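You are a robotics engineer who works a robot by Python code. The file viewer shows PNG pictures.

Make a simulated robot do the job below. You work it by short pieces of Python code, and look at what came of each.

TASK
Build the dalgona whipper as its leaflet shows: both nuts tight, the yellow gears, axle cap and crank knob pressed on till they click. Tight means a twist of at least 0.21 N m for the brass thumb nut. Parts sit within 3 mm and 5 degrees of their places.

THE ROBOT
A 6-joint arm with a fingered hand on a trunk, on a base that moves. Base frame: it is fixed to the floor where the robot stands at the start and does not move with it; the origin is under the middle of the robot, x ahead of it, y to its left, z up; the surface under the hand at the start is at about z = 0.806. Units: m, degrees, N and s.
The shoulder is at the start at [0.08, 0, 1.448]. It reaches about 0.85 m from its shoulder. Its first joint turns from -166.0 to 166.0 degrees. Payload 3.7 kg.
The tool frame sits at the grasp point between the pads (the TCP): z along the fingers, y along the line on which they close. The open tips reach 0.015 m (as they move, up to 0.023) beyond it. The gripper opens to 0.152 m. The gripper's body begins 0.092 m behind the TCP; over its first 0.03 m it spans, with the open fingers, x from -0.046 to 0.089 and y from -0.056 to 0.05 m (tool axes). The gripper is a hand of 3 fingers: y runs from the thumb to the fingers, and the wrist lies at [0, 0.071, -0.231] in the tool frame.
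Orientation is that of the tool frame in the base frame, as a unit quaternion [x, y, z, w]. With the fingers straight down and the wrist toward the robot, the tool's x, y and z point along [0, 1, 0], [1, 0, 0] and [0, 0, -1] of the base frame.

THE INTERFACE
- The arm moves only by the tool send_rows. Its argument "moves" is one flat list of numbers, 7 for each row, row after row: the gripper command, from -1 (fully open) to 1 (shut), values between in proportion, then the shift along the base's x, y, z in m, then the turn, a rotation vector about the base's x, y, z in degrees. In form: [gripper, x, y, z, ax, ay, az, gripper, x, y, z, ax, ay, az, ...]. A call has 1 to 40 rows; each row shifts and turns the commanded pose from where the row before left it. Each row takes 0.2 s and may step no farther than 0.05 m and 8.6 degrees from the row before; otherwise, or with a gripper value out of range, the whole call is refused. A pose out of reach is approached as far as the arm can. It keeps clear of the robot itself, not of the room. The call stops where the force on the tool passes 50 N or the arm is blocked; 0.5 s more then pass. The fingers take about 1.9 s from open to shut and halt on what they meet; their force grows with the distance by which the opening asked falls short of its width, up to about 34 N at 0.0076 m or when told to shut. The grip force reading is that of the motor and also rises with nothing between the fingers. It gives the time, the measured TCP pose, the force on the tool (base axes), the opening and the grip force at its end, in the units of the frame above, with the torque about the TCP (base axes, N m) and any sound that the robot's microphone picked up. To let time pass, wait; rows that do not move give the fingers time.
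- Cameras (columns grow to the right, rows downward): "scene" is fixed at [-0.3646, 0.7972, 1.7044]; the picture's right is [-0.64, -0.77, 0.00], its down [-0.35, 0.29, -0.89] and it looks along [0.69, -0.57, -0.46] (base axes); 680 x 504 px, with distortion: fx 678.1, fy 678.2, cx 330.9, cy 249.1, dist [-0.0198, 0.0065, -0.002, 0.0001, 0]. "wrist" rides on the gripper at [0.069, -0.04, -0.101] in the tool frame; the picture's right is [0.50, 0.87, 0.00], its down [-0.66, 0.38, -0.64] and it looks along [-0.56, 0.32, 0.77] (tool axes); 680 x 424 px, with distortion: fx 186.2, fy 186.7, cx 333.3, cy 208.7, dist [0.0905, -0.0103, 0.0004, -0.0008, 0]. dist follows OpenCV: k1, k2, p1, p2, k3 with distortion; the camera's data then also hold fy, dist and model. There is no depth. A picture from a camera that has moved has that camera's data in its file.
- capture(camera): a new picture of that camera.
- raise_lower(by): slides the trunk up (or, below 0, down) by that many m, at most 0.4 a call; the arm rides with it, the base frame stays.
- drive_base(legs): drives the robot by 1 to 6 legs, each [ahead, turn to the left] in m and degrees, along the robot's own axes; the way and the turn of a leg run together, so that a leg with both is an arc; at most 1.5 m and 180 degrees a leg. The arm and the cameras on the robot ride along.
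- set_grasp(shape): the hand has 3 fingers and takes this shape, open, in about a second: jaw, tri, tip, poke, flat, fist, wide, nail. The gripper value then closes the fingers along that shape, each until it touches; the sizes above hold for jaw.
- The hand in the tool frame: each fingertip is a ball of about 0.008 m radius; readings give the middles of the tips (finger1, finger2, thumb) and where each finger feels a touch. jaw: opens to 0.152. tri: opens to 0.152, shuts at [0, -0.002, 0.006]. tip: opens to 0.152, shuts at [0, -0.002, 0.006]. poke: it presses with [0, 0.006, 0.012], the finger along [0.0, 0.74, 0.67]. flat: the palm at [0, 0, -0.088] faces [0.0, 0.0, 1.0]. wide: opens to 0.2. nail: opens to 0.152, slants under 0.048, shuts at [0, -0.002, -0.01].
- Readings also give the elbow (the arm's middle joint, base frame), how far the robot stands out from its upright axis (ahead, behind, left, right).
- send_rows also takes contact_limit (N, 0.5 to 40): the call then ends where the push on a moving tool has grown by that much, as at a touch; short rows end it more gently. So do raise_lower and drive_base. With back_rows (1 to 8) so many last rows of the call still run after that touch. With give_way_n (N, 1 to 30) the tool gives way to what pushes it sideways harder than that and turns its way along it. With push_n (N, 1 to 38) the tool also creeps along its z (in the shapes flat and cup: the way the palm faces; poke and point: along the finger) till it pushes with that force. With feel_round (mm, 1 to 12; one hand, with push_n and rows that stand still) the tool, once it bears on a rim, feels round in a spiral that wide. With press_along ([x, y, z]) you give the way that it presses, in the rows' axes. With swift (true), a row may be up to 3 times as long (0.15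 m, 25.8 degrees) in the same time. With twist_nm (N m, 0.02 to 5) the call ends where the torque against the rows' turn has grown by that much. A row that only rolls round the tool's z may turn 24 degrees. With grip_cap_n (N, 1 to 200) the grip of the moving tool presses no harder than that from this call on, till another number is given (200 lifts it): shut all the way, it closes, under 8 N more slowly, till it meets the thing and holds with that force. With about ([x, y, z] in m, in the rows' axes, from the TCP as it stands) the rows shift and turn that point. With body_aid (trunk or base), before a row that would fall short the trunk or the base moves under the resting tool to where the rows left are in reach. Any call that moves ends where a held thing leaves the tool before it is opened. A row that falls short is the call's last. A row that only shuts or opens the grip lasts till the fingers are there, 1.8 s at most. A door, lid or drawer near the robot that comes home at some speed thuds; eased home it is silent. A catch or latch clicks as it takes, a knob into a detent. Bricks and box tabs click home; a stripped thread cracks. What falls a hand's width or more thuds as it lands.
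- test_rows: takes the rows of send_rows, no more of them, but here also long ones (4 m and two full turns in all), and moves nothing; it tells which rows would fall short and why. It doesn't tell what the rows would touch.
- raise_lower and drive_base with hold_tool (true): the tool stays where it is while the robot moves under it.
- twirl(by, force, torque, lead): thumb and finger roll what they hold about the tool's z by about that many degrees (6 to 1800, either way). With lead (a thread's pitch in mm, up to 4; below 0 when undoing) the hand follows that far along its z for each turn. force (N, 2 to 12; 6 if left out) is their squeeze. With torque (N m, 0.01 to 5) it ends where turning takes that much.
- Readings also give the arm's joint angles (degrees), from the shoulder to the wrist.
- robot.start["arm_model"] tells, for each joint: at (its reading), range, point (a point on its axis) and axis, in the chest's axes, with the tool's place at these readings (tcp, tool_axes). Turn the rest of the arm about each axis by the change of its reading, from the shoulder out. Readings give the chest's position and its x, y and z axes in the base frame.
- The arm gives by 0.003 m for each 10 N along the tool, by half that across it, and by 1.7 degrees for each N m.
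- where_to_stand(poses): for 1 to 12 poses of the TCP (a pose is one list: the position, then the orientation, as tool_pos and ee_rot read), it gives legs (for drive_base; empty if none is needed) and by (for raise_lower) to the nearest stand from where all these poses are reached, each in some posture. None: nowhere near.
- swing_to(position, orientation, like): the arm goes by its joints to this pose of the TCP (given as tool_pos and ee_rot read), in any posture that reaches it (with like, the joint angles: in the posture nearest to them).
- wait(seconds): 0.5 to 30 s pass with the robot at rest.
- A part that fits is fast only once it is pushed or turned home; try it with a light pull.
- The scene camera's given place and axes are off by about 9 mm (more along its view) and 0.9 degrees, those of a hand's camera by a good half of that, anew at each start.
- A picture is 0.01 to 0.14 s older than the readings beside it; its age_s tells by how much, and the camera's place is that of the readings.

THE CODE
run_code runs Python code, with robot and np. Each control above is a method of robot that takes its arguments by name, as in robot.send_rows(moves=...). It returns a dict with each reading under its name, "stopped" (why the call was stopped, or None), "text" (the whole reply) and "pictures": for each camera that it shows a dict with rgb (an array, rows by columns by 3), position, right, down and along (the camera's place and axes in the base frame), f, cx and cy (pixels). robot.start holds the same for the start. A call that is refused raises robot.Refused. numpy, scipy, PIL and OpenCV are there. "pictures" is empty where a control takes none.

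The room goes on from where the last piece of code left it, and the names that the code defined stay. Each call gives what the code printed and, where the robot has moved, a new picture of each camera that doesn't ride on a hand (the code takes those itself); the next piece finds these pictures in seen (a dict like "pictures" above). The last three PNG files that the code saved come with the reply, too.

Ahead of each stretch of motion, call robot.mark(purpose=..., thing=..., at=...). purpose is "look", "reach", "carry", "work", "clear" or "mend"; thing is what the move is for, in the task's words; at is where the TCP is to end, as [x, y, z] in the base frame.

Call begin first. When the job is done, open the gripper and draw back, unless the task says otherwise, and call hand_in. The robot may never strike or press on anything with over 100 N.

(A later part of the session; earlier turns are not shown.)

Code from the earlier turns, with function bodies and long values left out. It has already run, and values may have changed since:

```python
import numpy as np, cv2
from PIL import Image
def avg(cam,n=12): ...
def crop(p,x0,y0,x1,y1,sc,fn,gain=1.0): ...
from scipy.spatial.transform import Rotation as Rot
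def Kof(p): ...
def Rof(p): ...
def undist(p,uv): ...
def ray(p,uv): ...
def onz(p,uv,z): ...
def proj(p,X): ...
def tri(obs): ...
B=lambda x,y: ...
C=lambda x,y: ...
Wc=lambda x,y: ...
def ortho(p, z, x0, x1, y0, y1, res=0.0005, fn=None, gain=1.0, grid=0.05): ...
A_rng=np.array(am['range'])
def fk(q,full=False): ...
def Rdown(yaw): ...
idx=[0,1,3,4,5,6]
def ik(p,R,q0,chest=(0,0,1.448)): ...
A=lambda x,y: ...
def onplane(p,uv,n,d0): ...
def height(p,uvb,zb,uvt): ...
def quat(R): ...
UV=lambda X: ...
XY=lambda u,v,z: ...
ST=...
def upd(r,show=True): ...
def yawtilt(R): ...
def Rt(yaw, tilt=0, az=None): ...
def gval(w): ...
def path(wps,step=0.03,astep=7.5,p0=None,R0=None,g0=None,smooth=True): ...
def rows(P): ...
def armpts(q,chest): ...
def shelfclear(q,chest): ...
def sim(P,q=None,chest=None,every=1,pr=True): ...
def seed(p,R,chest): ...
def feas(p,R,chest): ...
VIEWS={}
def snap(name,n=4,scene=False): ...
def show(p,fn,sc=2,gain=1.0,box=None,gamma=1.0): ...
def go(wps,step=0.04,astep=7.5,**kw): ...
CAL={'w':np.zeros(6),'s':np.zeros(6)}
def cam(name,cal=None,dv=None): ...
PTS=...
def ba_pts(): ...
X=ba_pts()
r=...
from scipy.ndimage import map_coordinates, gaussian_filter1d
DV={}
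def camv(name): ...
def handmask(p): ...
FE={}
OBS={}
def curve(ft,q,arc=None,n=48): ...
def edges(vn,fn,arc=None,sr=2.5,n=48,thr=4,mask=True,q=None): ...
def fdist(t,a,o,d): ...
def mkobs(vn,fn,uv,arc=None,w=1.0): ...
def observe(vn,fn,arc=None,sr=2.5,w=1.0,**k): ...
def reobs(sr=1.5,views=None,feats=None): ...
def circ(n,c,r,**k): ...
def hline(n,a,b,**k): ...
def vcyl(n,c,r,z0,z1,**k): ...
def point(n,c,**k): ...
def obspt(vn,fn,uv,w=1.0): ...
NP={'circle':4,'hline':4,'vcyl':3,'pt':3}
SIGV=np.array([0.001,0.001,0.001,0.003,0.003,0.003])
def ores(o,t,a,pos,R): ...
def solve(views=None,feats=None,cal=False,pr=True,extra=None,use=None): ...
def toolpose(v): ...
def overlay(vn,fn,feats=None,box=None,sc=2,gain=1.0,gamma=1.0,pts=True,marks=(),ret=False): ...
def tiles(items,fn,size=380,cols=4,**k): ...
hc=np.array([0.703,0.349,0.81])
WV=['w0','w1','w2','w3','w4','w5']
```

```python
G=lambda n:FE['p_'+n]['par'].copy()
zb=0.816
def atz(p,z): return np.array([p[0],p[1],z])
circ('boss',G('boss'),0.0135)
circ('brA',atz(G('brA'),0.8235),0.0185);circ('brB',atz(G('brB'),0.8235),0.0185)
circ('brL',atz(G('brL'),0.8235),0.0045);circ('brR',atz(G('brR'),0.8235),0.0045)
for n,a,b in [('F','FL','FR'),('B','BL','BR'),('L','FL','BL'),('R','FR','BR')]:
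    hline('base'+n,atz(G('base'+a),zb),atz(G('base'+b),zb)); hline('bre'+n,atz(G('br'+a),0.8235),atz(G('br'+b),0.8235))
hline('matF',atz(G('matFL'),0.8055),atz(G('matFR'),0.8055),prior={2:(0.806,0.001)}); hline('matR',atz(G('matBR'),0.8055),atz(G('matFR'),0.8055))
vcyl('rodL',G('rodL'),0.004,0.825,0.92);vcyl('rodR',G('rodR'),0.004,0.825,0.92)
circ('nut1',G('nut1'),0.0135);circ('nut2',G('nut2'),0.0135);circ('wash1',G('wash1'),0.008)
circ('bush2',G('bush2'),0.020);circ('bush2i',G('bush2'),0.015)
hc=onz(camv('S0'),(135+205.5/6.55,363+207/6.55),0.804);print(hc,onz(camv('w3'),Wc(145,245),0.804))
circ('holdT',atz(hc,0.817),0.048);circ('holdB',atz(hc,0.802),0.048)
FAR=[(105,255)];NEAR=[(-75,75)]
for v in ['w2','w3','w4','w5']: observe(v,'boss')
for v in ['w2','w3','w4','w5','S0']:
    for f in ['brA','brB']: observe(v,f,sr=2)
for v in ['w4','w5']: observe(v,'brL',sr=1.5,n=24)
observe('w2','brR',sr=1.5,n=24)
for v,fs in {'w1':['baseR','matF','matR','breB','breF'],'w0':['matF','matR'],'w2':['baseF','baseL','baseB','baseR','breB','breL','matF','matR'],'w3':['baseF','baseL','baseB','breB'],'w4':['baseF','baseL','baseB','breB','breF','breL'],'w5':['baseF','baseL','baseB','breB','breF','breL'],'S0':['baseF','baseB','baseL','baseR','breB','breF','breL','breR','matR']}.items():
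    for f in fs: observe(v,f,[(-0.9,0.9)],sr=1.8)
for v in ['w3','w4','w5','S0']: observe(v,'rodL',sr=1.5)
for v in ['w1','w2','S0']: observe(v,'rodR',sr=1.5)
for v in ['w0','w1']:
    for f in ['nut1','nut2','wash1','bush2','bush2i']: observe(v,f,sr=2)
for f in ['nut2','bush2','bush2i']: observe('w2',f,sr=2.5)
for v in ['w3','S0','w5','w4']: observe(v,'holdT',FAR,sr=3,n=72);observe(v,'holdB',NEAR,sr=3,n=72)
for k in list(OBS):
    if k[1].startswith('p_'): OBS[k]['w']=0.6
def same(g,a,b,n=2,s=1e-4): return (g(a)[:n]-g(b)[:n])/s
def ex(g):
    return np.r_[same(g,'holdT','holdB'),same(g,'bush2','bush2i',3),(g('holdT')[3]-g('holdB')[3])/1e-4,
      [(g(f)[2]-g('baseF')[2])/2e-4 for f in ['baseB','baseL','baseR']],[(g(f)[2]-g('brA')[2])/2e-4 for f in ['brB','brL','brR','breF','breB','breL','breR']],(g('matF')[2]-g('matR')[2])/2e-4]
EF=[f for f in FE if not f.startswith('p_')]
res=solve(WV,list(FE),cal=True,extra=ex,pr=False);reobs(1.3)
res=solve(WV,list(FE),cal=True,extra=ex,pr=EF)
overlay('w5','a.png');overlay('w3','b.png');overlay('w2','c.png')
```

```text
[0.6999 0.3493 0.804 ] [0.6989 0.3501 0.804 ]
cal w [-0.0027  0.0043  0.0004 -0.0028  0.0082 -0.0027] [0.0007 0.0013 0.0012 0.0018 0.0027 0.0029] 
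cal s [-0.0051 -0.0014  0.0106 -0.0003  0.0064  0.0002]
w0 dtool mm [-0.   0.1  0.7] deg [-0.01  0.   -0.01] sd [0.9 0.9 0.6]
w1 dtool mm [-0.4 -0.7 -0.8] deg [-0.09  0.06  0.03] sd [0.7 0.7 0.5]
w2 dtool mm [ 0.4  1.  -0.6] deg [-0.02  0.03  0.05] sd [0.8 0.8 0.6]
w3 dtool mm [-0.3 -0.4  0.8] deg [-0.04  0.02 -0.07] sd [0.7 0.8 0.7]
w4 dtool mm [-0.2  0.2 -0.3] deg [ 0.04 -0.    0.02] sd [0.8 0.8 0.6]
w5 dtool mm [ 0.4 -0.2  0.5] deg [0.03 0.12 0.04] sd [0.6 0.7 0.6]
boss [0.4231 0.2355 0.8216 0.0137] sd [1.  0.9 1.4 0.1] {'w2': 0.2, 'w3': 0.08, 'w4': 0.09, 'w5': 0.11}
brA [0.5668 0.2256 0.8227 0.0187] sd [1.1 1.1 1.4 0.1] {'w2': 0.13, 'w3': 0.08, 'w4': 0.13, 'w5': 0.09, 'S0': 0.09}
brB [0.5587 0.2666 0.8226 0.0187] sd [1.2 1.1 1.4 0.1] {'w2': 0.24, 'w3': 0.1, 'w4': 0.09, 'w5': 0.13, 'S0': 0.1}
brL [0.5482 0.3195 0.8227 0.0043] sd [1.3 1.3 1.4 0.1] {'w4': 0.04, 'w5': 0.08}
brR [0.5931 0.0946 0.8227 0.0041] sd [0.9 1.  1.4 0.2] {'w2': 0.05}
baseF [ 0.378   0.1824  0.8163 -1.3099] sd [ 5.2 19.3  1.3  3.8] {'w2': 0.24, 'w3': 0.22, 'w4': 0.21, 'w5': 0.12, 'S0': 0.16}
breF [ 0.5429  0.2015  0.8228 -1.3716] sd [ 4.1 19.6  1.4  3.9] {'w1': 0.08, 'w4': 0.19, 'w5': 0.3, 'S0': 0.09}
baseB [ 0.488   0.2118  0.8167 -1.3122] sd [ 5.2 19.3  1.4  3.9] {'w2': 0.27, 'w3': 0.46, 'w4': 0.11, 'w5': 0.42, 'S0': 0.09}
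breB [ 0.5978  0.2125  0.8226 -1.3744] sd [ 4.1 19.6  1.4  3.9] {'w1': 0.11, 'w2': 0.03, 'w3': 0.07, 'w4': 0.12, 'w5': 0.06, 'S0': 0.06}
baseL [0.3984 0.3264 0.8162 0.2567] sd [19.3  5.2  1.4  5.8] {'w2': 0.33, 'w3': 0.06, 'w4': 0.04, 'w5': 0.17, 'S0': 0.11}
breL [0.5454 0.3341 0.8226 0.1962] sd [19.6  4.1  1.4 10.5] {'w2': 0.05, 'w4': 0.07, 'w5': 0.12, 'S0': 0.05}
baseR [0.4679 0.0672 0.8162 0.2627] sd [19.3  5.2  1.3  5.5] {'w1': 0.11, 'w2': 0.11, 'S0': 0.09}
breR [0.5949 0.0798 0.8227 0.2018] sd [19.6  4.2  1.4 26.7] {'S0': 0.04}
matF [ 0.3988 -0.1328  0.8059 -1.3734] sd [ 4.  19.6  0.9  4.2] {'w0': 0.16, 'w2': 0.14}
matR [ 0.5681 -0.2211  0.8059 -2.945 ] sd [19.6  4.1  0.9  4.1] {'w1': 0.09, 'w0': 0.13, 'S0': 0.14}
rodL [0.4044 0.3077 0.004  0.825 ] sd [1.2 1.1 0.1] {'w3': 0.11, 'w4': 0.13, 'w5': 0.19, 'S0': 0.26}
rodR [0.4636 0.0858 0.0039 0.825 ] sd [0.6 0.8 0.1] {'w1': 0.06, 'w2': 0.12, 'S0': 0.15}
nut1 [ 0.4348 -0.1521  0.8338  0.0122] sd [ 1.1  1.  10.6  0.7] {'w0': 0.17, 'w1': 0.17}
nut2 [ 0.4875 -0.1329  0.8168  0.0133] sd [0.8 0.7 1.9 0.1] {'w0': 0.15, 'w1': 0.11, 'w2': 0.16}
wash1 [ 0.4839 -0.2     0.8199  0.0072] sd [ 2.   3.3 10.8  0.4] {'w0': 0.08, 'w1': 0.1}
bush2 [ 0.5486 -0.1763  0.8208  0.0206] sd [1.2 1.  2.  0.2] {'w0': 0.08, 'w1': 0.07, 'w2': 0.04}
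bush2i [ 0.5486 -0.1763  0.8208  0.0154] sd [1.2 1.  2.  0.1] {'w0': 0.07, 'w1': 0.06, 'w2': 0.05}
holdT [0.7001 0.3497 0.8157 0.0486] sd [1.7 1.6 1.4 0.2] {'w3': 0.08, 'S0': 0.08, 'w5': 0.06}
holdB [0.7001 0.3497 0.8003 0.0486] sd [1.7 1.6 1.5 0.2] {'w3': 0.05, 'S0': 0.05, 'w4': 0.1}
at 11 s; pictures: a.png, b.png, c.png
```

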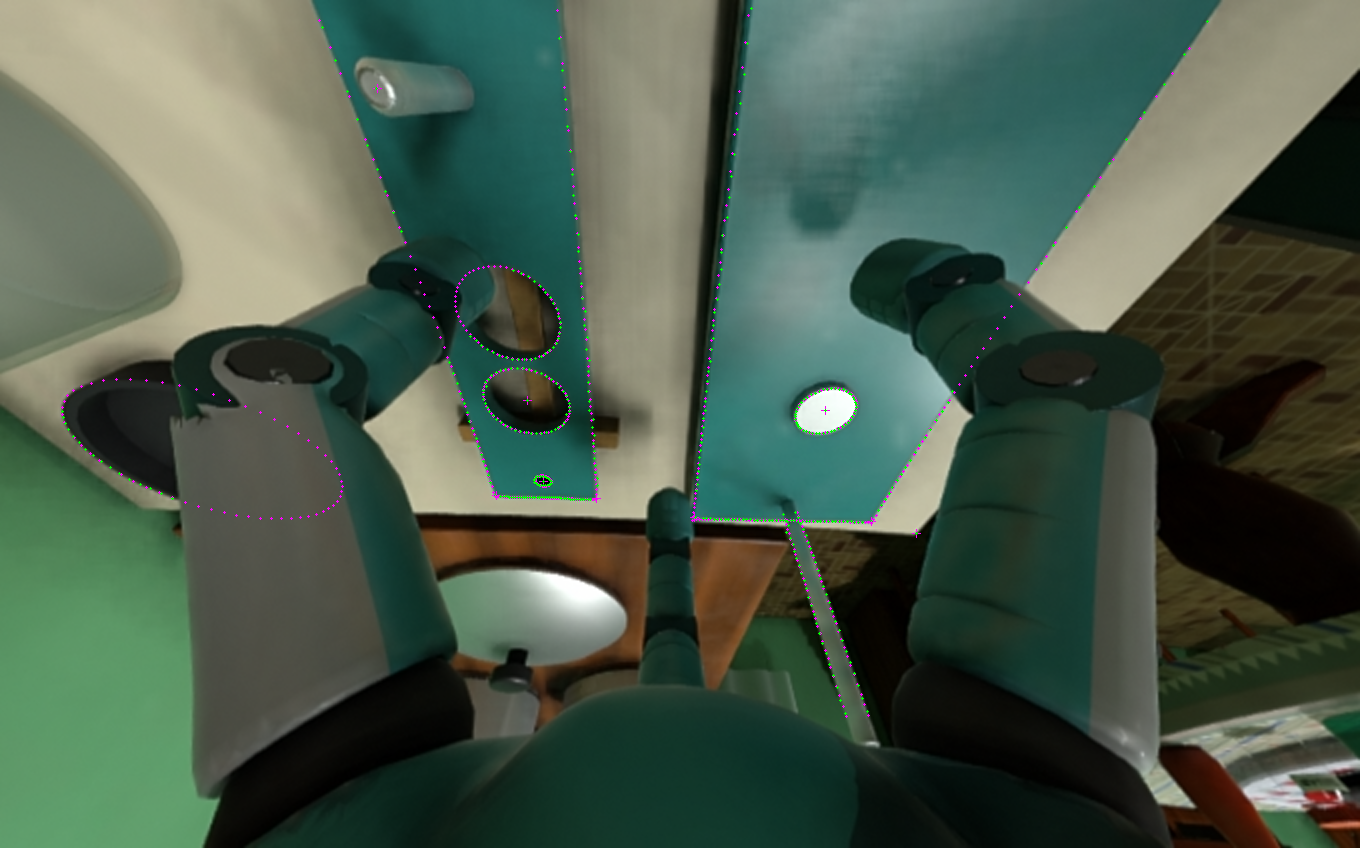

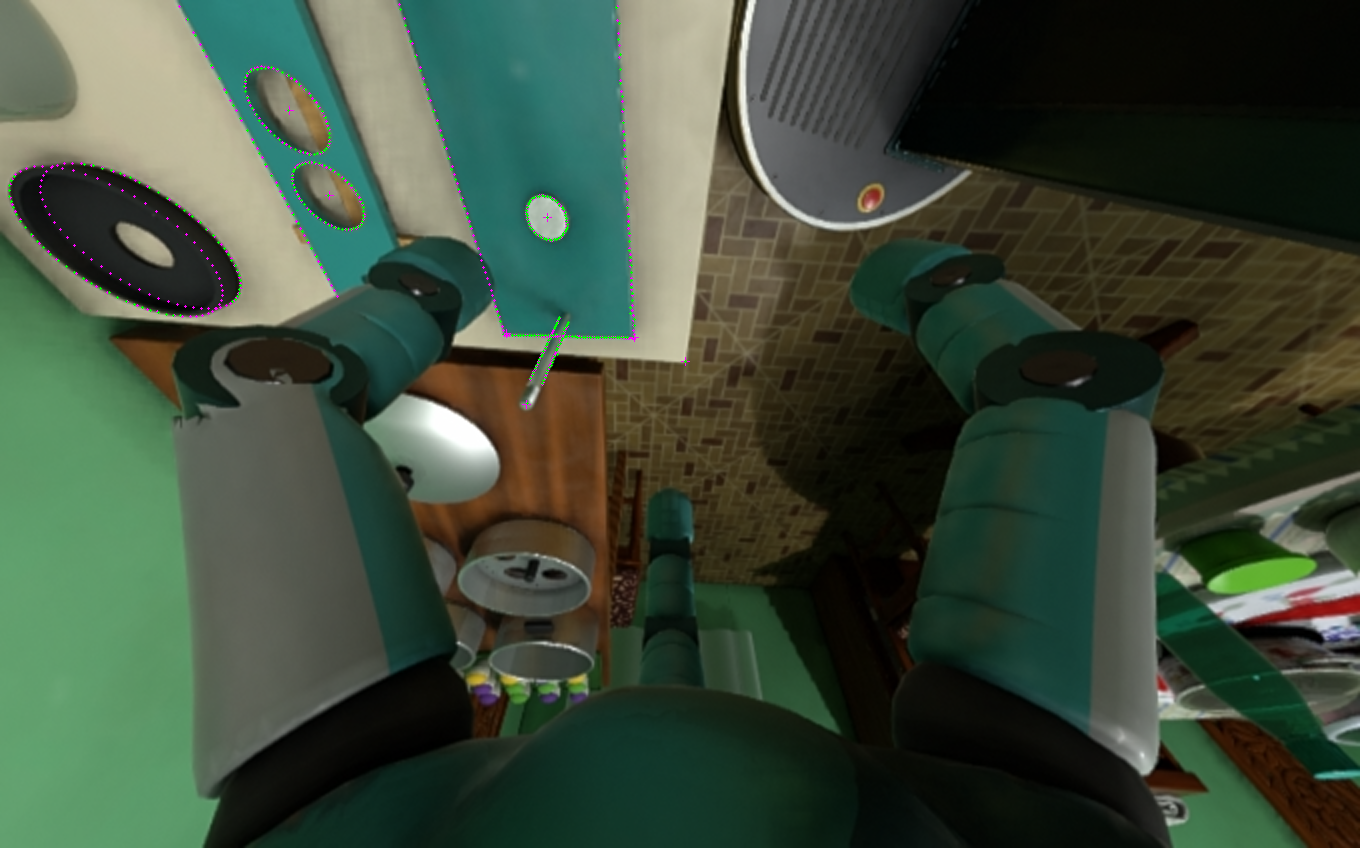

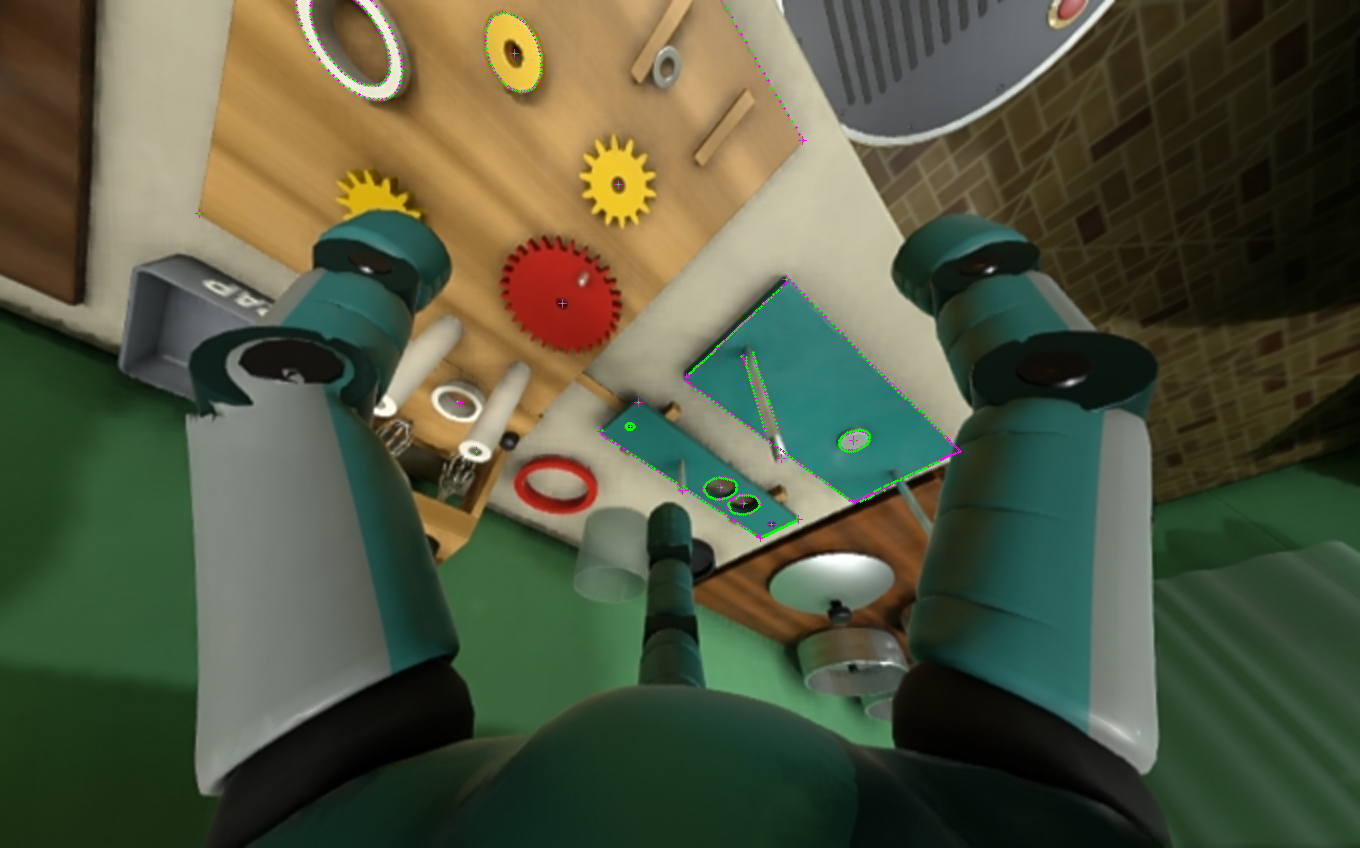

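```python
for k in [('w0','nut1'),('w1','nut1'),('w0','wash1'),('w1','wash1')]: OBS.pop(k)
FE.pop('nut1');FE.pop('wash1')
gc=onz(camv('S0'),C(444,138),0.880); print(gc)
circ('glT',gc,0.0425);circ('glB',atz(gc,0.802),0.0425)
for v in ['w4','S0']: observe(v,'glT',FAR,sr=3,n=72,thr=2)
for v in ['w3','w4','w5','S0']: observe(v,'glB',NEAR,sr=3,n=72,thr=2)
rc=onz(camv('S0'),C(716,174),0.816); print(rc)
circ('ringT',rc,0.044);circ('ringTi',rc,0.034);circ('ringB',atz(rc,0.802),0.04)
for v in ['w2','S0']: observe(v,'ringT',FAR,sr=3,n=72);observe(v,'ringTi',NEAR,sr=3,n=72);observe(v,'ringB',[(-50,50)],sr=3,n=72)
def ex2(g): return np.r_[same(g,'glT','glB'),same(g,'ringT','ringTi',3),same(g,'ringT','ringB'),(g('glB')[2]-0.8015)/5e-4,(g('ringB')[2]-0.8015)/5e-4]
fs=['glT','glB','ringT','ringTi','ringB']
solve(None,fs,extra=ex2,pr=False);reobs(1.5,feats=fs);solve(None,fs,extra=ex2)
tiles([('w4',gc-[0,0,.03],0.08,['glT','glB']),('S0',gc-[0,0,.04],0.07,['glT','glB']),('w2',rc,0.06,fs[2:]),('S0',rc,0.06,fs[2:])],'a.png',size=600,cols=2)
for v,uv in [('w4',Wc(270,262)),('w4',Wc(300,310)),('w5',Wc(20,418)),('w5',Wc(130,500)),('w1',Wc(460,612)),('w1',Wc(640,580)),('w2',Wc(500,516))]: print(v,UV(onz(camv(v),uv,0.8015)))
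def intool(vn,uv,n,d0):
    p=VIEWS[vn];q=cam(vn);o=p['tool_R'].T@(q['position']-p['tool_p']);d=p['tool_R'].T@ray(q,uv)[0];n=np.array(n,float)
    return o+d*(d0-o@n)/(d@n)
for vn,k,dip in [('w0',(315,361),(358,255)),('w2',(291,359),(366,263)),('w5',(280,360),(418,283))]:
    print(vn,VIEWS[vn]['tips'][2],'knuckle',intool(vn,Wc(*k),[1,0,0],0.011),'dip',intool(vn,Wc(*dip),[1,0,0],0.009))
print('base of finger',intool('w5',Wc(310,760),[1,0,0],0.01))
```

```text
[0.7261 0.2384 0.88  ]
[0.725  0.1287 0.816 ]
glT [0.7276 0.2389 0.8848 0.0388] sd [0.3 0.1 0.4 0.4] {'w4': 0.3, 'S0': 0.27}
glB [0.7276 0.2389 0.8014 0.0434] sd [0.3 0.1 0.2 0.2] {'w3': 0.19, 'w4': 0.15, 'w5': 0.21, 'S0': 0.33}
ringT [0.7267 0.1278 0.8154 0.0458] sd [0.4 0.2 0.5 0.5] {'w2': 0.1, 'S0': 0.07}
ringTi [0.7267 0.1278 0.8154 0.0364] sd [0.4 0.2 0.5 0.4] {'w2': 0.07, 'S0': 0.06}
ringB [0.7267 0.1277 0.8015 0.043 ] sd [0.4 0.2 0.5 0.6] {'w2': 0.29, 'S0': 0.27}
w4 [0.8428 0.1713 0.8015]
w4 [0.8429 0.2102 0.8015]
w5 [0.8399 0.1899 0.8015]
w5 [0.841  0.2521 0.8015]
w1 [ 0.8361 -0.63    0.8015]
w1 [ 0.8344 -0.3832  0.8015]
w2 [ 0.8463 -0.0363  0.8015]
w0 [-0.0003 -0.0848  0.0066] knuckle [ 0.011  -0.0676 -0.0508] dip [ 0.009  -0.0799 -0.0165]
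w2 [-0.0008 -0.0803  0.0064] knuckle [ 0.011  -0.0714 -0.0539] dip [ 0.009  -0.0792 -0.0208]
w5 [ 0.0004 -0.0688  0.0054] knuckle [ 0.011  -0.0711 -0.0547] dip [ 0.009  -0.0701 -0.0195]
base of finger [ 0.01   -0.0437 -0.0941]
at 11 s; pictures: a.png
```

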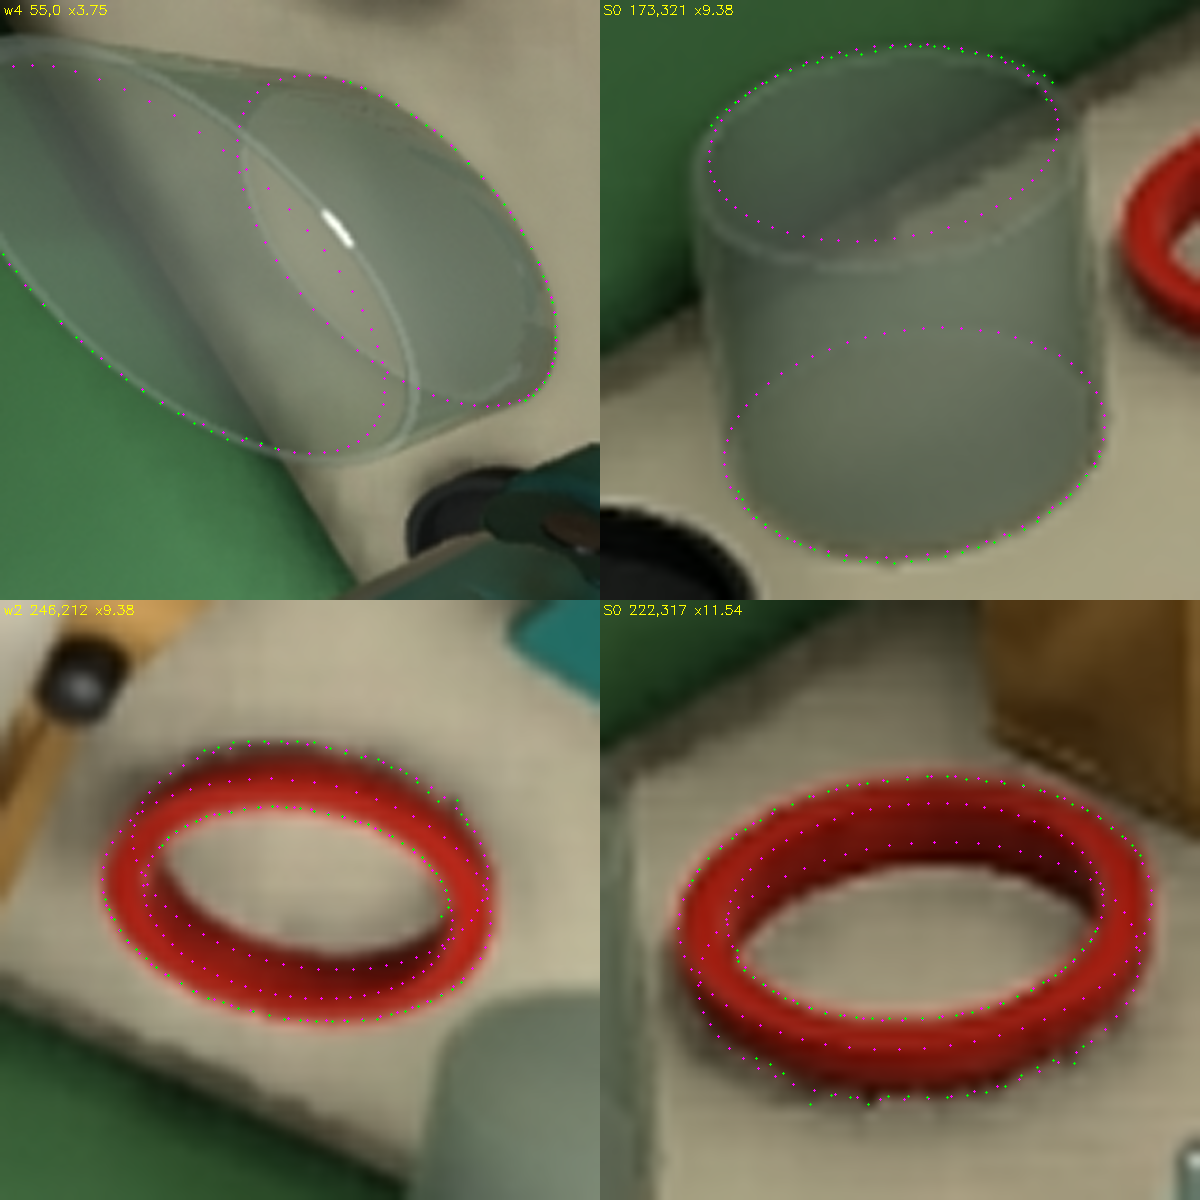

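```python
def ex2b(g): return np.r_[same(g,'glT','glB'),(g('glT')[3]-g('glB')[3])/1e-4,(g('glB')[2]-0.8015)/5e-4]
FE['glT']['par'][2:]=[0.879,0.0434];reobs(2,feats=['glT']);solve(None,['glT','glB'],extra=ex2b)
SHELF_U,SHELF_Z=0.625,1.138
OB={'rodL':('c',0.4044,0.3077,0.004,0.943),'rodR':('c',0.4636,0.0858,0.004,0.943),'glass':('c',0.7276,0.2389,0.0434,0.880),'holder':('c',0.7001,0.3497,0.0486,0.817),'ring':('c',0.7267,0.1278,0.046,0.816),
'axle':('c',0.5789,0.1645,0.004,0.862),'sp1':('c',0.6428,-0.0026,0.009,0.908),'sp2':('c',0.6549,-0.0614,0.009,0.908),'knob':('c',0.4527,-0.1993,0.009,0.844),
'bridge':('b',0.571,0.630,-0.05,0.222,0.823),'base':('b',0.40,0.53,-0.035,0.245,0.8165),'rack':('b',0.722,0.79,-0.21,-0.083,0.908),'wh1':('c',0.760,0.037,0.018,0.92),'wh2':('c',0.772,-0.0227,0.018,0.92),'wh1s':('c',0.760,0.037,0.003,0.935),'wh2s':('c',0.772,-0.0227,0.003,0.935),
'table':('b',0.342,0.84,-1.02,0.275,0.8015),'scrap':('b',0.69,0.81,-0.33,-0.215,0.83)}
def obd(o,c):
    if o[0]=='c': dh=np.hypot(c[0]-o[1],c[1]-o[2])-o[3]; dz=c[2]-o[4]
    else:
        u,v,z=UV(c); du=max(o[1]-u,u-o[2]); dv=max(o[3]-v,v-o[4]); dh=np.hypot(max(du,0),max(dv,0)) if max(du,dv)>0 else max(du,dv); dz=z-o[5]
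    return np.hypot(max(dh,0),max(dz,0)) if max(dh,dz)>0 else max(dh,dz)
KN=[(0.008,(0.050,-0.045),(0.027,-0.015)),(0.04,(0.063,-0.05),(0.05,-0.018)),(0.069,(0.071,-0.0547),(0.070,-0.0195)),(0.085,(0.069,-0.052),(0.080,-0.0165))]
def fingerpts(p,R,g):
    r=0.008+0.076*(1-g)/2; rs=[k[0] for k in KN]
    kn=[np.interp(r,rs,[k[1][j] for k in KN]) for j in (0,1)]; dp=[np.interp(r,rs,[k[2][j] for k in KN]) for j in (0,1)]
    ch=np.array([[0.04,-0.10,0.013],[*kn,0.0125],[*dp,0.0105],[r,0.0065,0.008]]); L=[]
    for a in (30,150,270):
        d=np.array([np.cos(np.radians(a)),np.sin(np.radians(a)),0])
        for i in range(3):
            for s in (0,1/3,2/3) if i<2 else (0,.5,1):
                c=ch[i]*(1-s)+ch[i+1]*s; L.append((p+R@(d*c[0]+np.array([0,0,c[1]])),c[2]))
    return L
def check(P,q=None,chest=None,skip=(),held=None,lim=0.03):
    q=ST['q'].copy() if q is None else q; chest=ST['chest'] if chest is None else np.array(chest); best={};wm=(999,0,0)
    for i,(p,R,g) in enumerate(P):
        q,e=ik(p,R,q,chest); mg=np.minimum(q-A_rng[:,0],A_rng[:,1]-q)[idx]; m=mg.min() if e<0.05 else -99
        if m<wm[0]: wm=(round(m,1),i,'j%d'%(idx[int(mg.argmin())]+1))
        S=[(c,r,'arm') for c,r in armpts(q,chest)]+[(c,r,'finger') for c,r in fingerpts(p,R,g)]
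        if held: S+=[(p+R@np.array(c),r,'held') for c,r in held]
        for c,r,w in S:
            u,v,z=UV(c)
            ds={'shelf':np.linalg.norm([max(SHELF_U-u,0),max(v-0.25,0),max(SHELF_Z-z,0)]),'wall':0.838-u}
            ds.update({n:obd(o,c) for n,o in OB.items() if n not in skip})
            for n,d in ds.items():
                if d-r<best.get((n,w),(9,))[0]: best[n,w]=(round(d-r,4),i)
    print('rows',len(P)-1,'joint margin',wm,'end q',q.round(0)[idx]); print('  ',{'%s/%s'%k:(float(v[0]),v[1]) for k,v in sorted(best.items(),key=lambda kv:kv[1]) if v[0]<lim})
    return q
ST['p'],ST['R']=toolpose('w5')
hc=FE['holdT']['par']
WP=[([0.575,0.315,0.857],Rt(165),-0.55),([0.65,0.352,0.85],None,None),([hc[0],hc[1],0.843],None,None)]
P=path(WP+[([hc[0],hc[1],0.8185],None,None)],step=0.035);check(P)
print(robot.test_rows(moves=rows(P))['text'])
```

```text
glT [0.7271 0.2388 0.8811 0.0431] sd [0.2 0.1 0.4 0.2] {'w4': 0.08, 'S0': 0.16}
glB [0.7271 0.2388 0.8016 0.0431] sd [0.2 0.1 0.2 0.1] {'w3': 0.12, 'w4': 0.22, 'w5': 0.2, 'S0': 0.29}
rows 10 joint margin (np.float64(8.4), 0, 'j6') end q [ -44.   46.   47.  -35.  -73. -117.]
   {'table/finger': (0.0025, 10), 'shelf/arm': (0.0043, 6), 'wall/finger': (0.0061, 10), 'holder/finger': (0.0103, 10), 'bridge/finger': (0.0148, 6), 'glass/arm': (0.0225, 10), 'axle/finger': (0.0244, 0), 'base/finger': (0.0265, 2), 'wall/arm': (0.0295, 10)}
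every row is in reach
fingertips at the last pose, as now bent (base frame): [[0.652, 0.301, 0.811], [0.683, 0.417, 0.81], [0.767, 0.333, 0.811]]
at 11 s; pictures: scene
```

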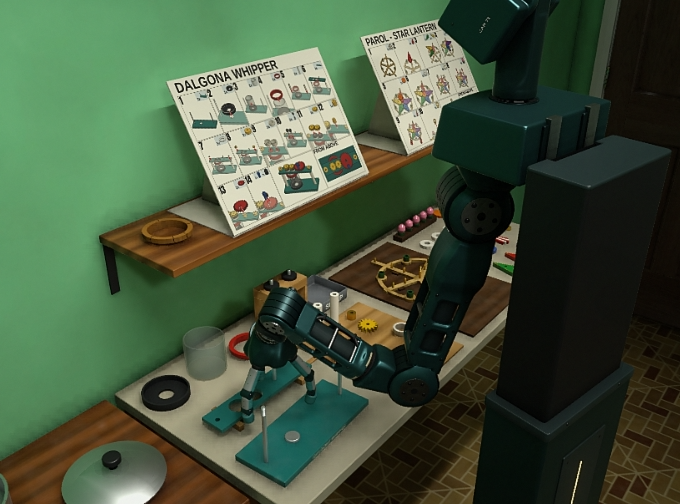

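```python
th=np.radians(11.35); U=np.array([np.cos(th),np.sin(th),0]); V=np.array([-np.sin(th),np.cos(th),0])
cS=camv('S0')
for v,uv in [('w4',Wc(270,262)),('w5',Wc(20,418)),('w1',Wc(460,612)),('w1',Wc(640,580)),('w2',Wc(500,516))]: print(v,UV(onz(camv(v),uv,0.8015)))
for uw in [0.835,0.84,0.85,0.86]:
    Xs=onplane(cS,A(68,512),U,uw); F=onz(cS,A(330,632),Xs[2]); F2=onz(cS,A(1486,80),Xs[2])
    print(uw,UV(Xs),UV(F),UV(F2),'under',onplane(cS,A(328,656),U,F@U)[2])
p,R,pts=fk(VIEWS['w5']['q'],True); print(p+ST['chest'],pts+ST['chest'])
q=cam('Sw5'); im=overlay('Sw5',None,[],(220,270,400,440),7,gamma=0.6,ret=True)
for c,r in armpts(VIEWS['w5']['q'],ST['chest'])+fingerpts(ST['p'],ST['R'],-0.6):
    uv=(proj(q,c)-[220,270]+0.5)*7; d=(c-q['position'])@q['along']; cv2.circle(im,tuple(np.int32(uv)),int(r/d*678*7),(255,0,255),1)
Image.fromarray(im).save('a.png')
```

```text
w4 [0.8417 0.1764 0.8015]
w5 [0.8387 0.195  0.8015]
w1 [ 0.84   -0.6249  0.8015]
w1 [ 0.8367 -0.3781  0.8015]
w2 [ 0.8465 -0.0311  0.8015]
0.835 [0.835  0.2457 1.1542] [0.6273 0.2433 1.1542] [ 0.6234 -0.9734  1.1542] under 1.1423296425388205
0.84 [0.84   0.2428 1.1515] [0.6312 0.2403 1.1515] [ 0.6274 -0.9823  1.1515] under 1.139606338573962
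0.85 [0.85   0.2369 1.1462] [0.6392 0.2344 1.1462] [ 0.6353 -1.0001  1.1462] under 1.1341597306442455
0.86 [0.86   0.231  1.1409] [0.6472 0.2285 1.1409] [ 0.6433 -1.0179  1.1409] under 1.1287131227145288
[0.5033 0.2203 0.8577] [[0.2458 0.0002 1.3816]
 [0.2458 0.0002 1.2834]
 [0.2542 0.0108 1.1818]
 [0.2955 0.0627 0.9497]
 [0.3497 0.1308 0.9757]
 [0.4354 0.2387 1.0884]
 [0.4788 0.2272 1.0347]]
at 11 s; pictures: a.png
```

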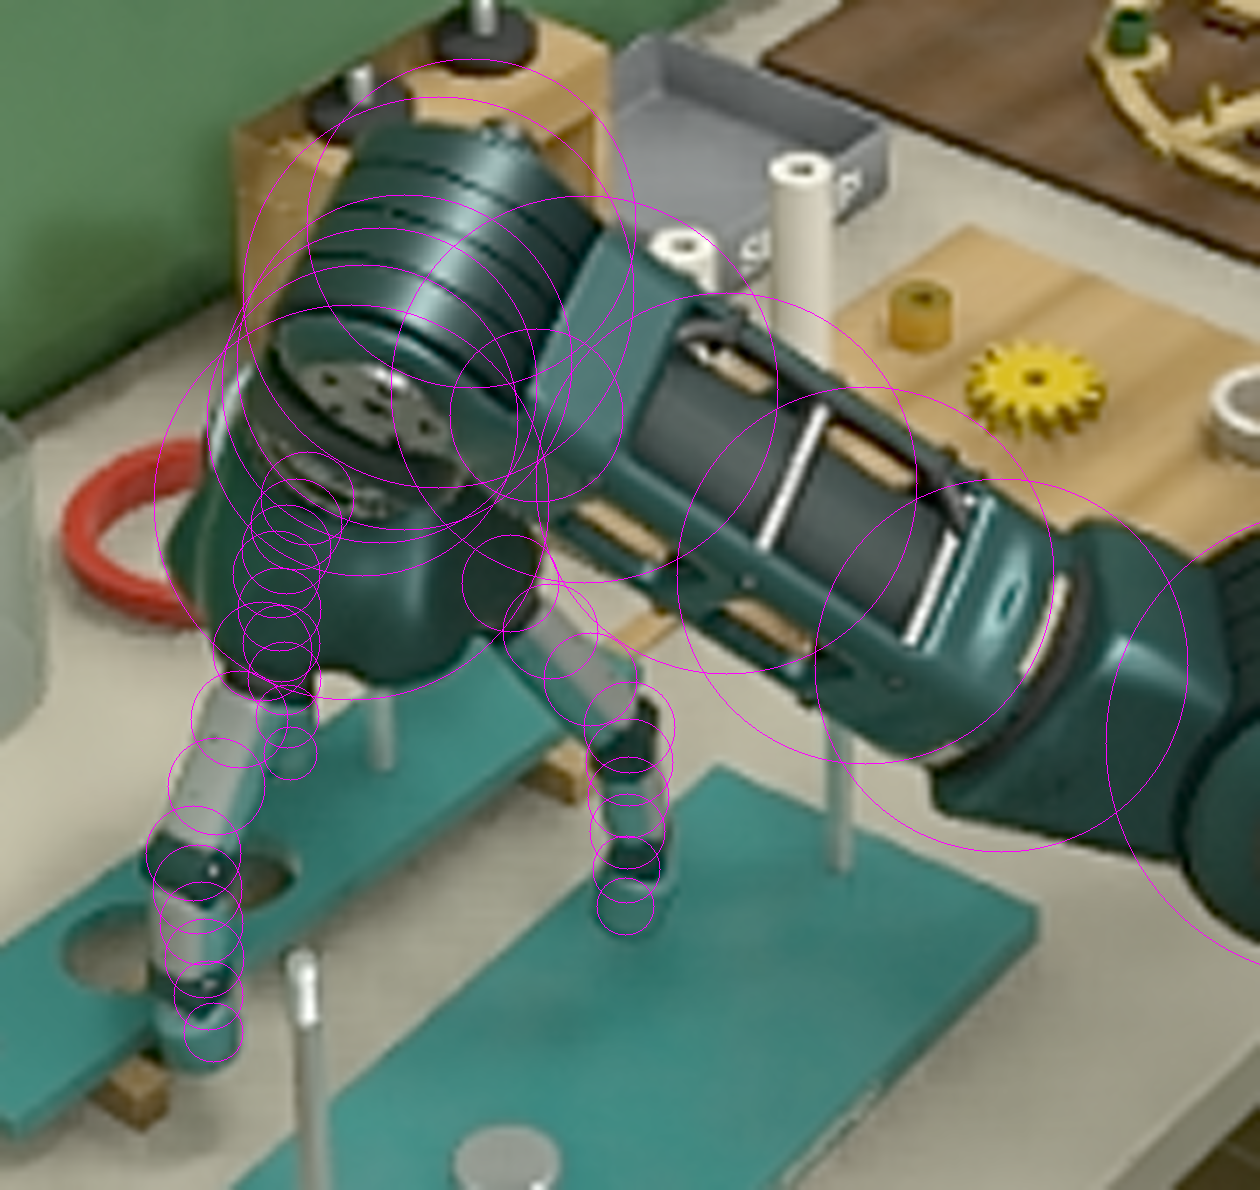

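```python
def armpts(q,chest):
    p,R,pts=fk(q,True); p=p+chest; pts=pts+chest
    ax=np.cross(pts[5]-pts[4],pts[6]-pts[5]); ax/=np.linalg.norm(ax)
    L=[(p+R@np.array([0,0,-0.122]),0.05),(p+R@np.array([0,0.012,-0.158]),0.036),(pts[6],0.036),(pts[5]+ax*0.018,0.035),(pts[5]-ax*0.018,0.035),(p+R@np.array([0.069,-0.04,-0.108]),0.022)]
    for s in np.linspace(0.25,1,4): L.append((pts[4]*s+pts[5]*(1-s),0.046))
    L.append((pts[3],0.06))
    return L
SHELF_U,SHELF_Z=0.628,1.133
WP=[([0.575,0.315,0.853],Rt(162),-0.55),([0.65,0.352,0.846],None,None),([hc[0],hc[1],0.841],None,None)]
check(path(WP,step=0.035))
robot.mark(purpose='reach',thing='black glass holder',at=[float(hc[0]),float(hc[1]),0.8185])
r=go(WP,step=0.035)
show(snap('w6',scene=True),'a.png')
```

```text
rows 9 joint margin (np.float64(8.4), 0, 'j6') end q [ -44.   47.   50.  -35.  -78. -117.]
   {'wall/finger': (0.0088, 9), 'shelf/arm': (0.0092, 6), 'bridge/finger': (0.0108, 6), 'holder/finger': (0.012, 8), 'axle/finger': (0.0244, 0), 'base/finger': (0.0245, 2), 'table/finger': (0.025, 9)}
t 12.9 p [0.7025 0.3499 0.8436] yaw 162.34 tilt 0.00 F [0.5, 0.1, 0.0] T [0.0, 0.03, -0.05] w 0.1175 gf 0.1 q [-43.6, 46.9, 0.0, 50.4, -35.2, -77.9, -117.3] STOP: None
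   > joints allow a turn about the tool's z of: [20.0, -40.0]
at 13 s; pictures: scene, a.png
```

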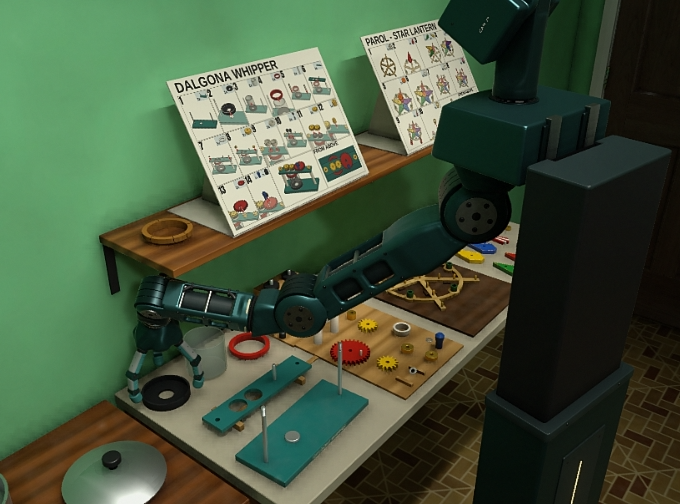

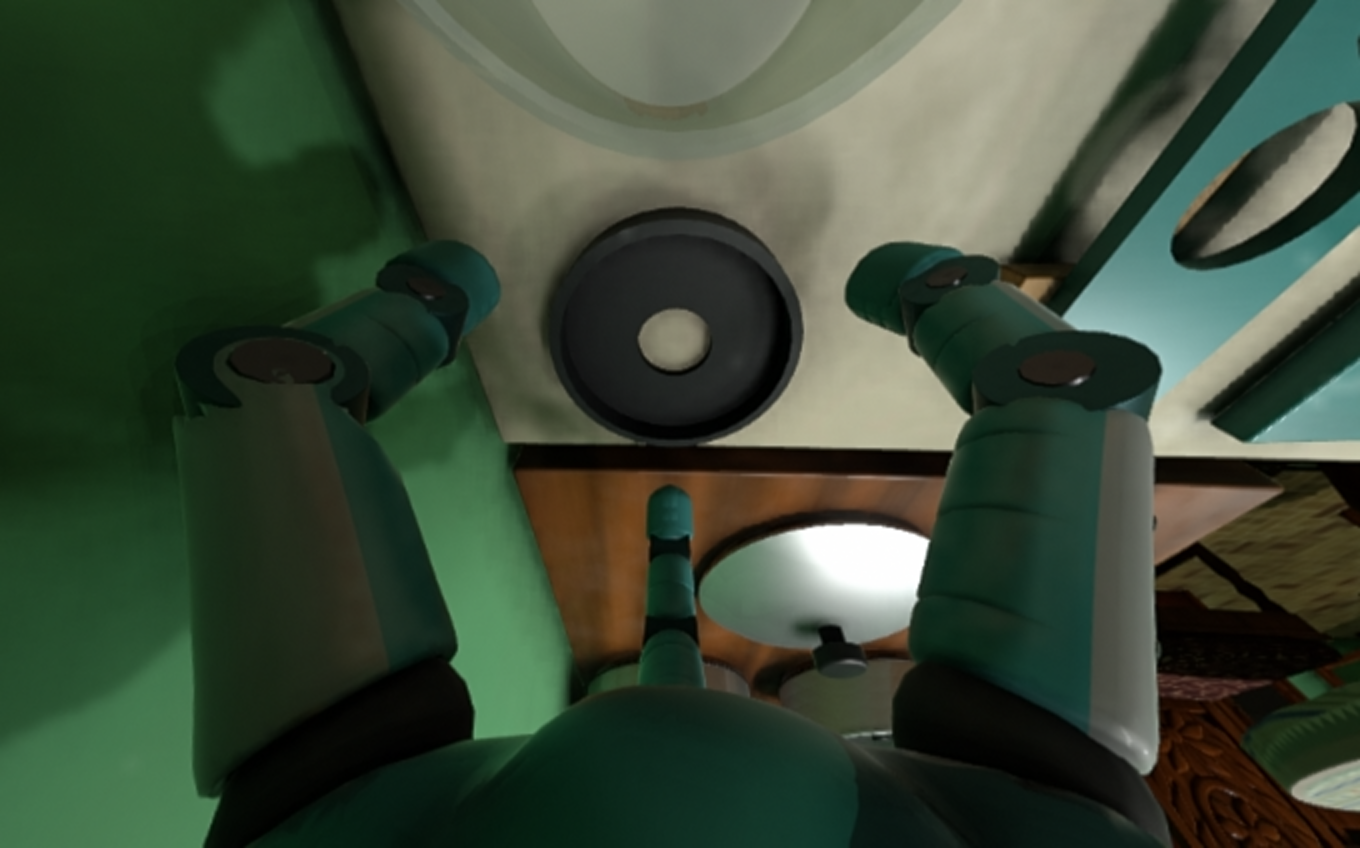

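```python
def obsall(v,spec,sr):
    for f,arc in spec.items(): observe(v,f,arc,sr=sr)
LN=[(-0.9,0.9)]
sp={'holdT':FAR,'holdB':NEAR,'brB':None,'breB':LN,'glT':FAR}
obsall('w6',sp,4);solve(['w6'],pr=False);obsall('w6',sp,2);solve(['w6'],pr=False);obsall('w6',sp,1.3)
WV.append('w6')
def exall(g): return np.r_[ex(g),same(g,'glT','glB'),(g('glT')[3]-g('glB')[3])/3e-4,(g('glB')[2]-g('holdB')[2])/2e-4]
fs=[f for f in FE if not f.startswith('ring')]
res=solve(WV,fs,cal=True,extra=exall,pr=['holdT','holdB','glT','glB','boss','rodL','rodR','baseF','matF'])
p,R=toolpose('w6');print(p,R.T@(FE['holdT']['par'][:3]-p))
overlay('w6','a.png',marks=[p+R@t for t in VIEWS['w6']['tips']]+[p+R@np.array([0,0,z]) for z in (0,0.02,0.04)],gamma=0.7)
```

```text
cal w [-0.0024  0.0038  0.0005 -0.0035  0.0073 -0.0026] [0.0005 0.0006 0.0005 0.0016 0.0016 0.0016] 
cal s [-0.0045 -0.0004  0.0111  0.0002  0.0061  0.0013]
w0 dtool mm [-0.2  0.1  0.7] deg [-0.01 -0.01 -0.02] sd [0.8 0.8 0.6]
w1 dtool mm [-0.4 -0.7 -0.6] deg [-0.06  0.07  0.05] sd [0.7 0.7 0.5]
w2 dtool mm [ 0.5  1.2 -0.6] deg [-0.03  0.04  0.06] sd [0.7 0.7 0.5]
w3 dtool mm [-0.1 -0.5  0.9] deg [ 0.    0.04 -0.04] sd [0.6 0.7 0.6]
w4 dtool mm [-0.2  0.1  0. ] deg [ 0.05 -0.05  0.01] sd [0.6 0.7 0.5]
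w5 dtool mm [ 0.6 -0.1  0.7] deg [0.02 0.13 0.05] sd [0.5 0.5 0.5]
w6 dtool mm [-0.5 -0.1 -1. ] deg [ 0.01 -0.02 -0.06] sd [0.7 0.6 0.6]
boss [0.4232 0.2355 0.8215 0.0137] sd [0.4 0.5 0.5 0.1] {'w2': 0.19, 'w3': 0.07, 'w4': 0.09, 'w5': 0.11}
baseF [ 0.378   0.1825  0.8162 -1.3101] sd [ 5.2 19.3  0.5  2. ] {'w2': 0.21, 'w3': 0.23, 'w4': 0.18, 'w5': 0.14, 'S0': 0.17}
matF [ 0.3988 -0.1328  0.8056 -1.3738] sd [ 4.  19.6  0.8  2.6] {'w0': 0.15, 'w2': 0.13}
rodL [0.4045 0.3077 0.004  0.825 ] sd [0.5 0.6 0.1] {'w3': 0.11, 'w4': 0.14, 'w5': 0.2, 'S0': 0.28}
rodR [0.4636 0.0858 0.0039 0.825 ] sd [0.4 0.5 0.1] {'w1': 0.06, 'w2': 0.11, 'S0': 0.14}
holdT [0.7    0.3496 0.8157 0.0489] sd [0.6 0.4 0.4 0.2] {'w3': 0.08, 'S0': 0.06, 'w5': 0.04, 'w6': 0.05}
holdB [0.7    0.3496 0.801  0.0489] sd [0.6 0.4 0.4 0.2] {'w3': 0.07, 'S0': 0.06, 'w4': 0.22, 'w6': 0.06}
glT [0.7277 0.2388 0.8808 0.0432] sd [0.6 0.3 0.5 0.3] {'w4': 0.07, 'S0': 0.15}
glB [0.7277 0.2388 0.8011 0.0433] sd [0.6 0.3 0.4 0.2] {'w3': 0.1, 'w4': 0.21, 'w5': 0.2, 'S0': 0.3}
[0.702  0.3498 0.8426] [0.0008 0.0019 0.0268]
at 13 s; pictures: a.png
```

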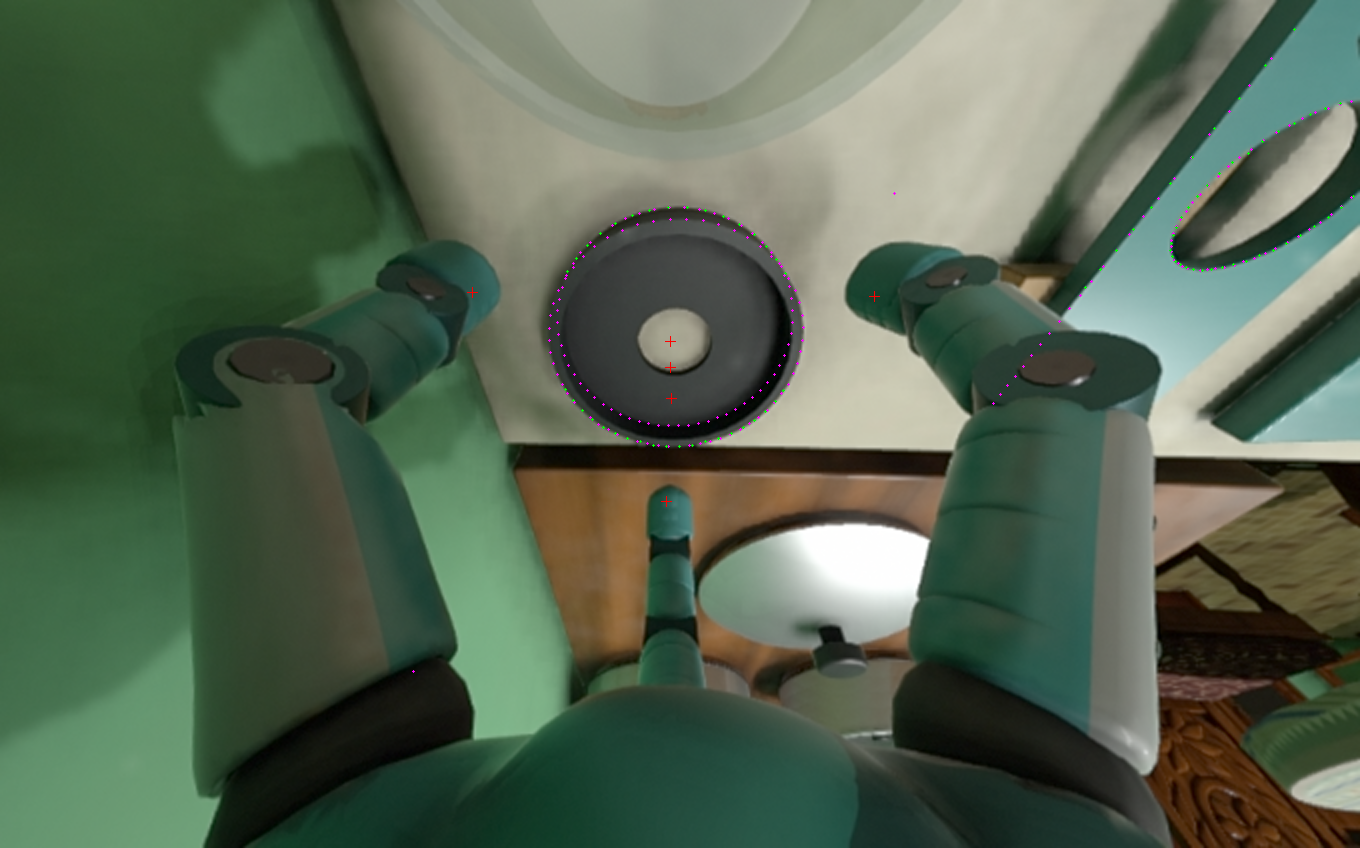

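```python
ST['p'],ST['R']=toolpose('w6')
r=go([([0.7000,0.3496,0.8185],Rt(162),-0.5)],step=0.0125)
def grip(g,cap=None,n=1,**kw):
    if cap is not None: kw['grip_cap_n']=cap
    r=robot.send_rows(moves=[float(g),0,0,0,0,0,0]*n,**kw); ST['g']=g; upd(r); print('   tips',r['fingertips']); return r
if not r['stopped']:
    r=grip(1,12,n=2)
show(snap('w7',scene=True),'a.png',gamma=0.7)
```

```text
t 13.8 p [0.6991 0.35   0.8175] yaw 161.86 tilt 0.11 F [-0.5, -0.1, 0.7] T [0.01, 0.0, 0.01] w 0.1098 gf 0.0 q [-44.1, 47.0, 0.0, 44.5, -36.3, -73.8, -112.9] STOP: None
   > joints allow a turn about the tool's z of: [20.0, -50.0]
t 15.2 p [0.6989 0.3498 0.8176] yaw 161.93 tilt 0.11 F [-0.4, 0.2, -0.4] T [-0.04, -0.01, 0.01] w 0.0916 gf 11.8 q [-44.1, 46.9, 0.0, 44.7, -36.3, -73.9, -113.0] STOP: None
   > mean force: [0.05, -0.07, 0.17]
   > touch: [[0.0415, 0.0251, 0.0054], [-0.0418, 0.0236, 0.0056], [-0.0002, -0.0498, 0.0059]]
   > joints allow a turn about the tool's z of: [20.0, -50.0]
   tips [[0.0452, 0.0262, 0.0058], [-0.0459, 0.0277, 0.0063], [-0.0005, -0.056, 0.0061]]
at 15 s; pictures: scene, a.png
```

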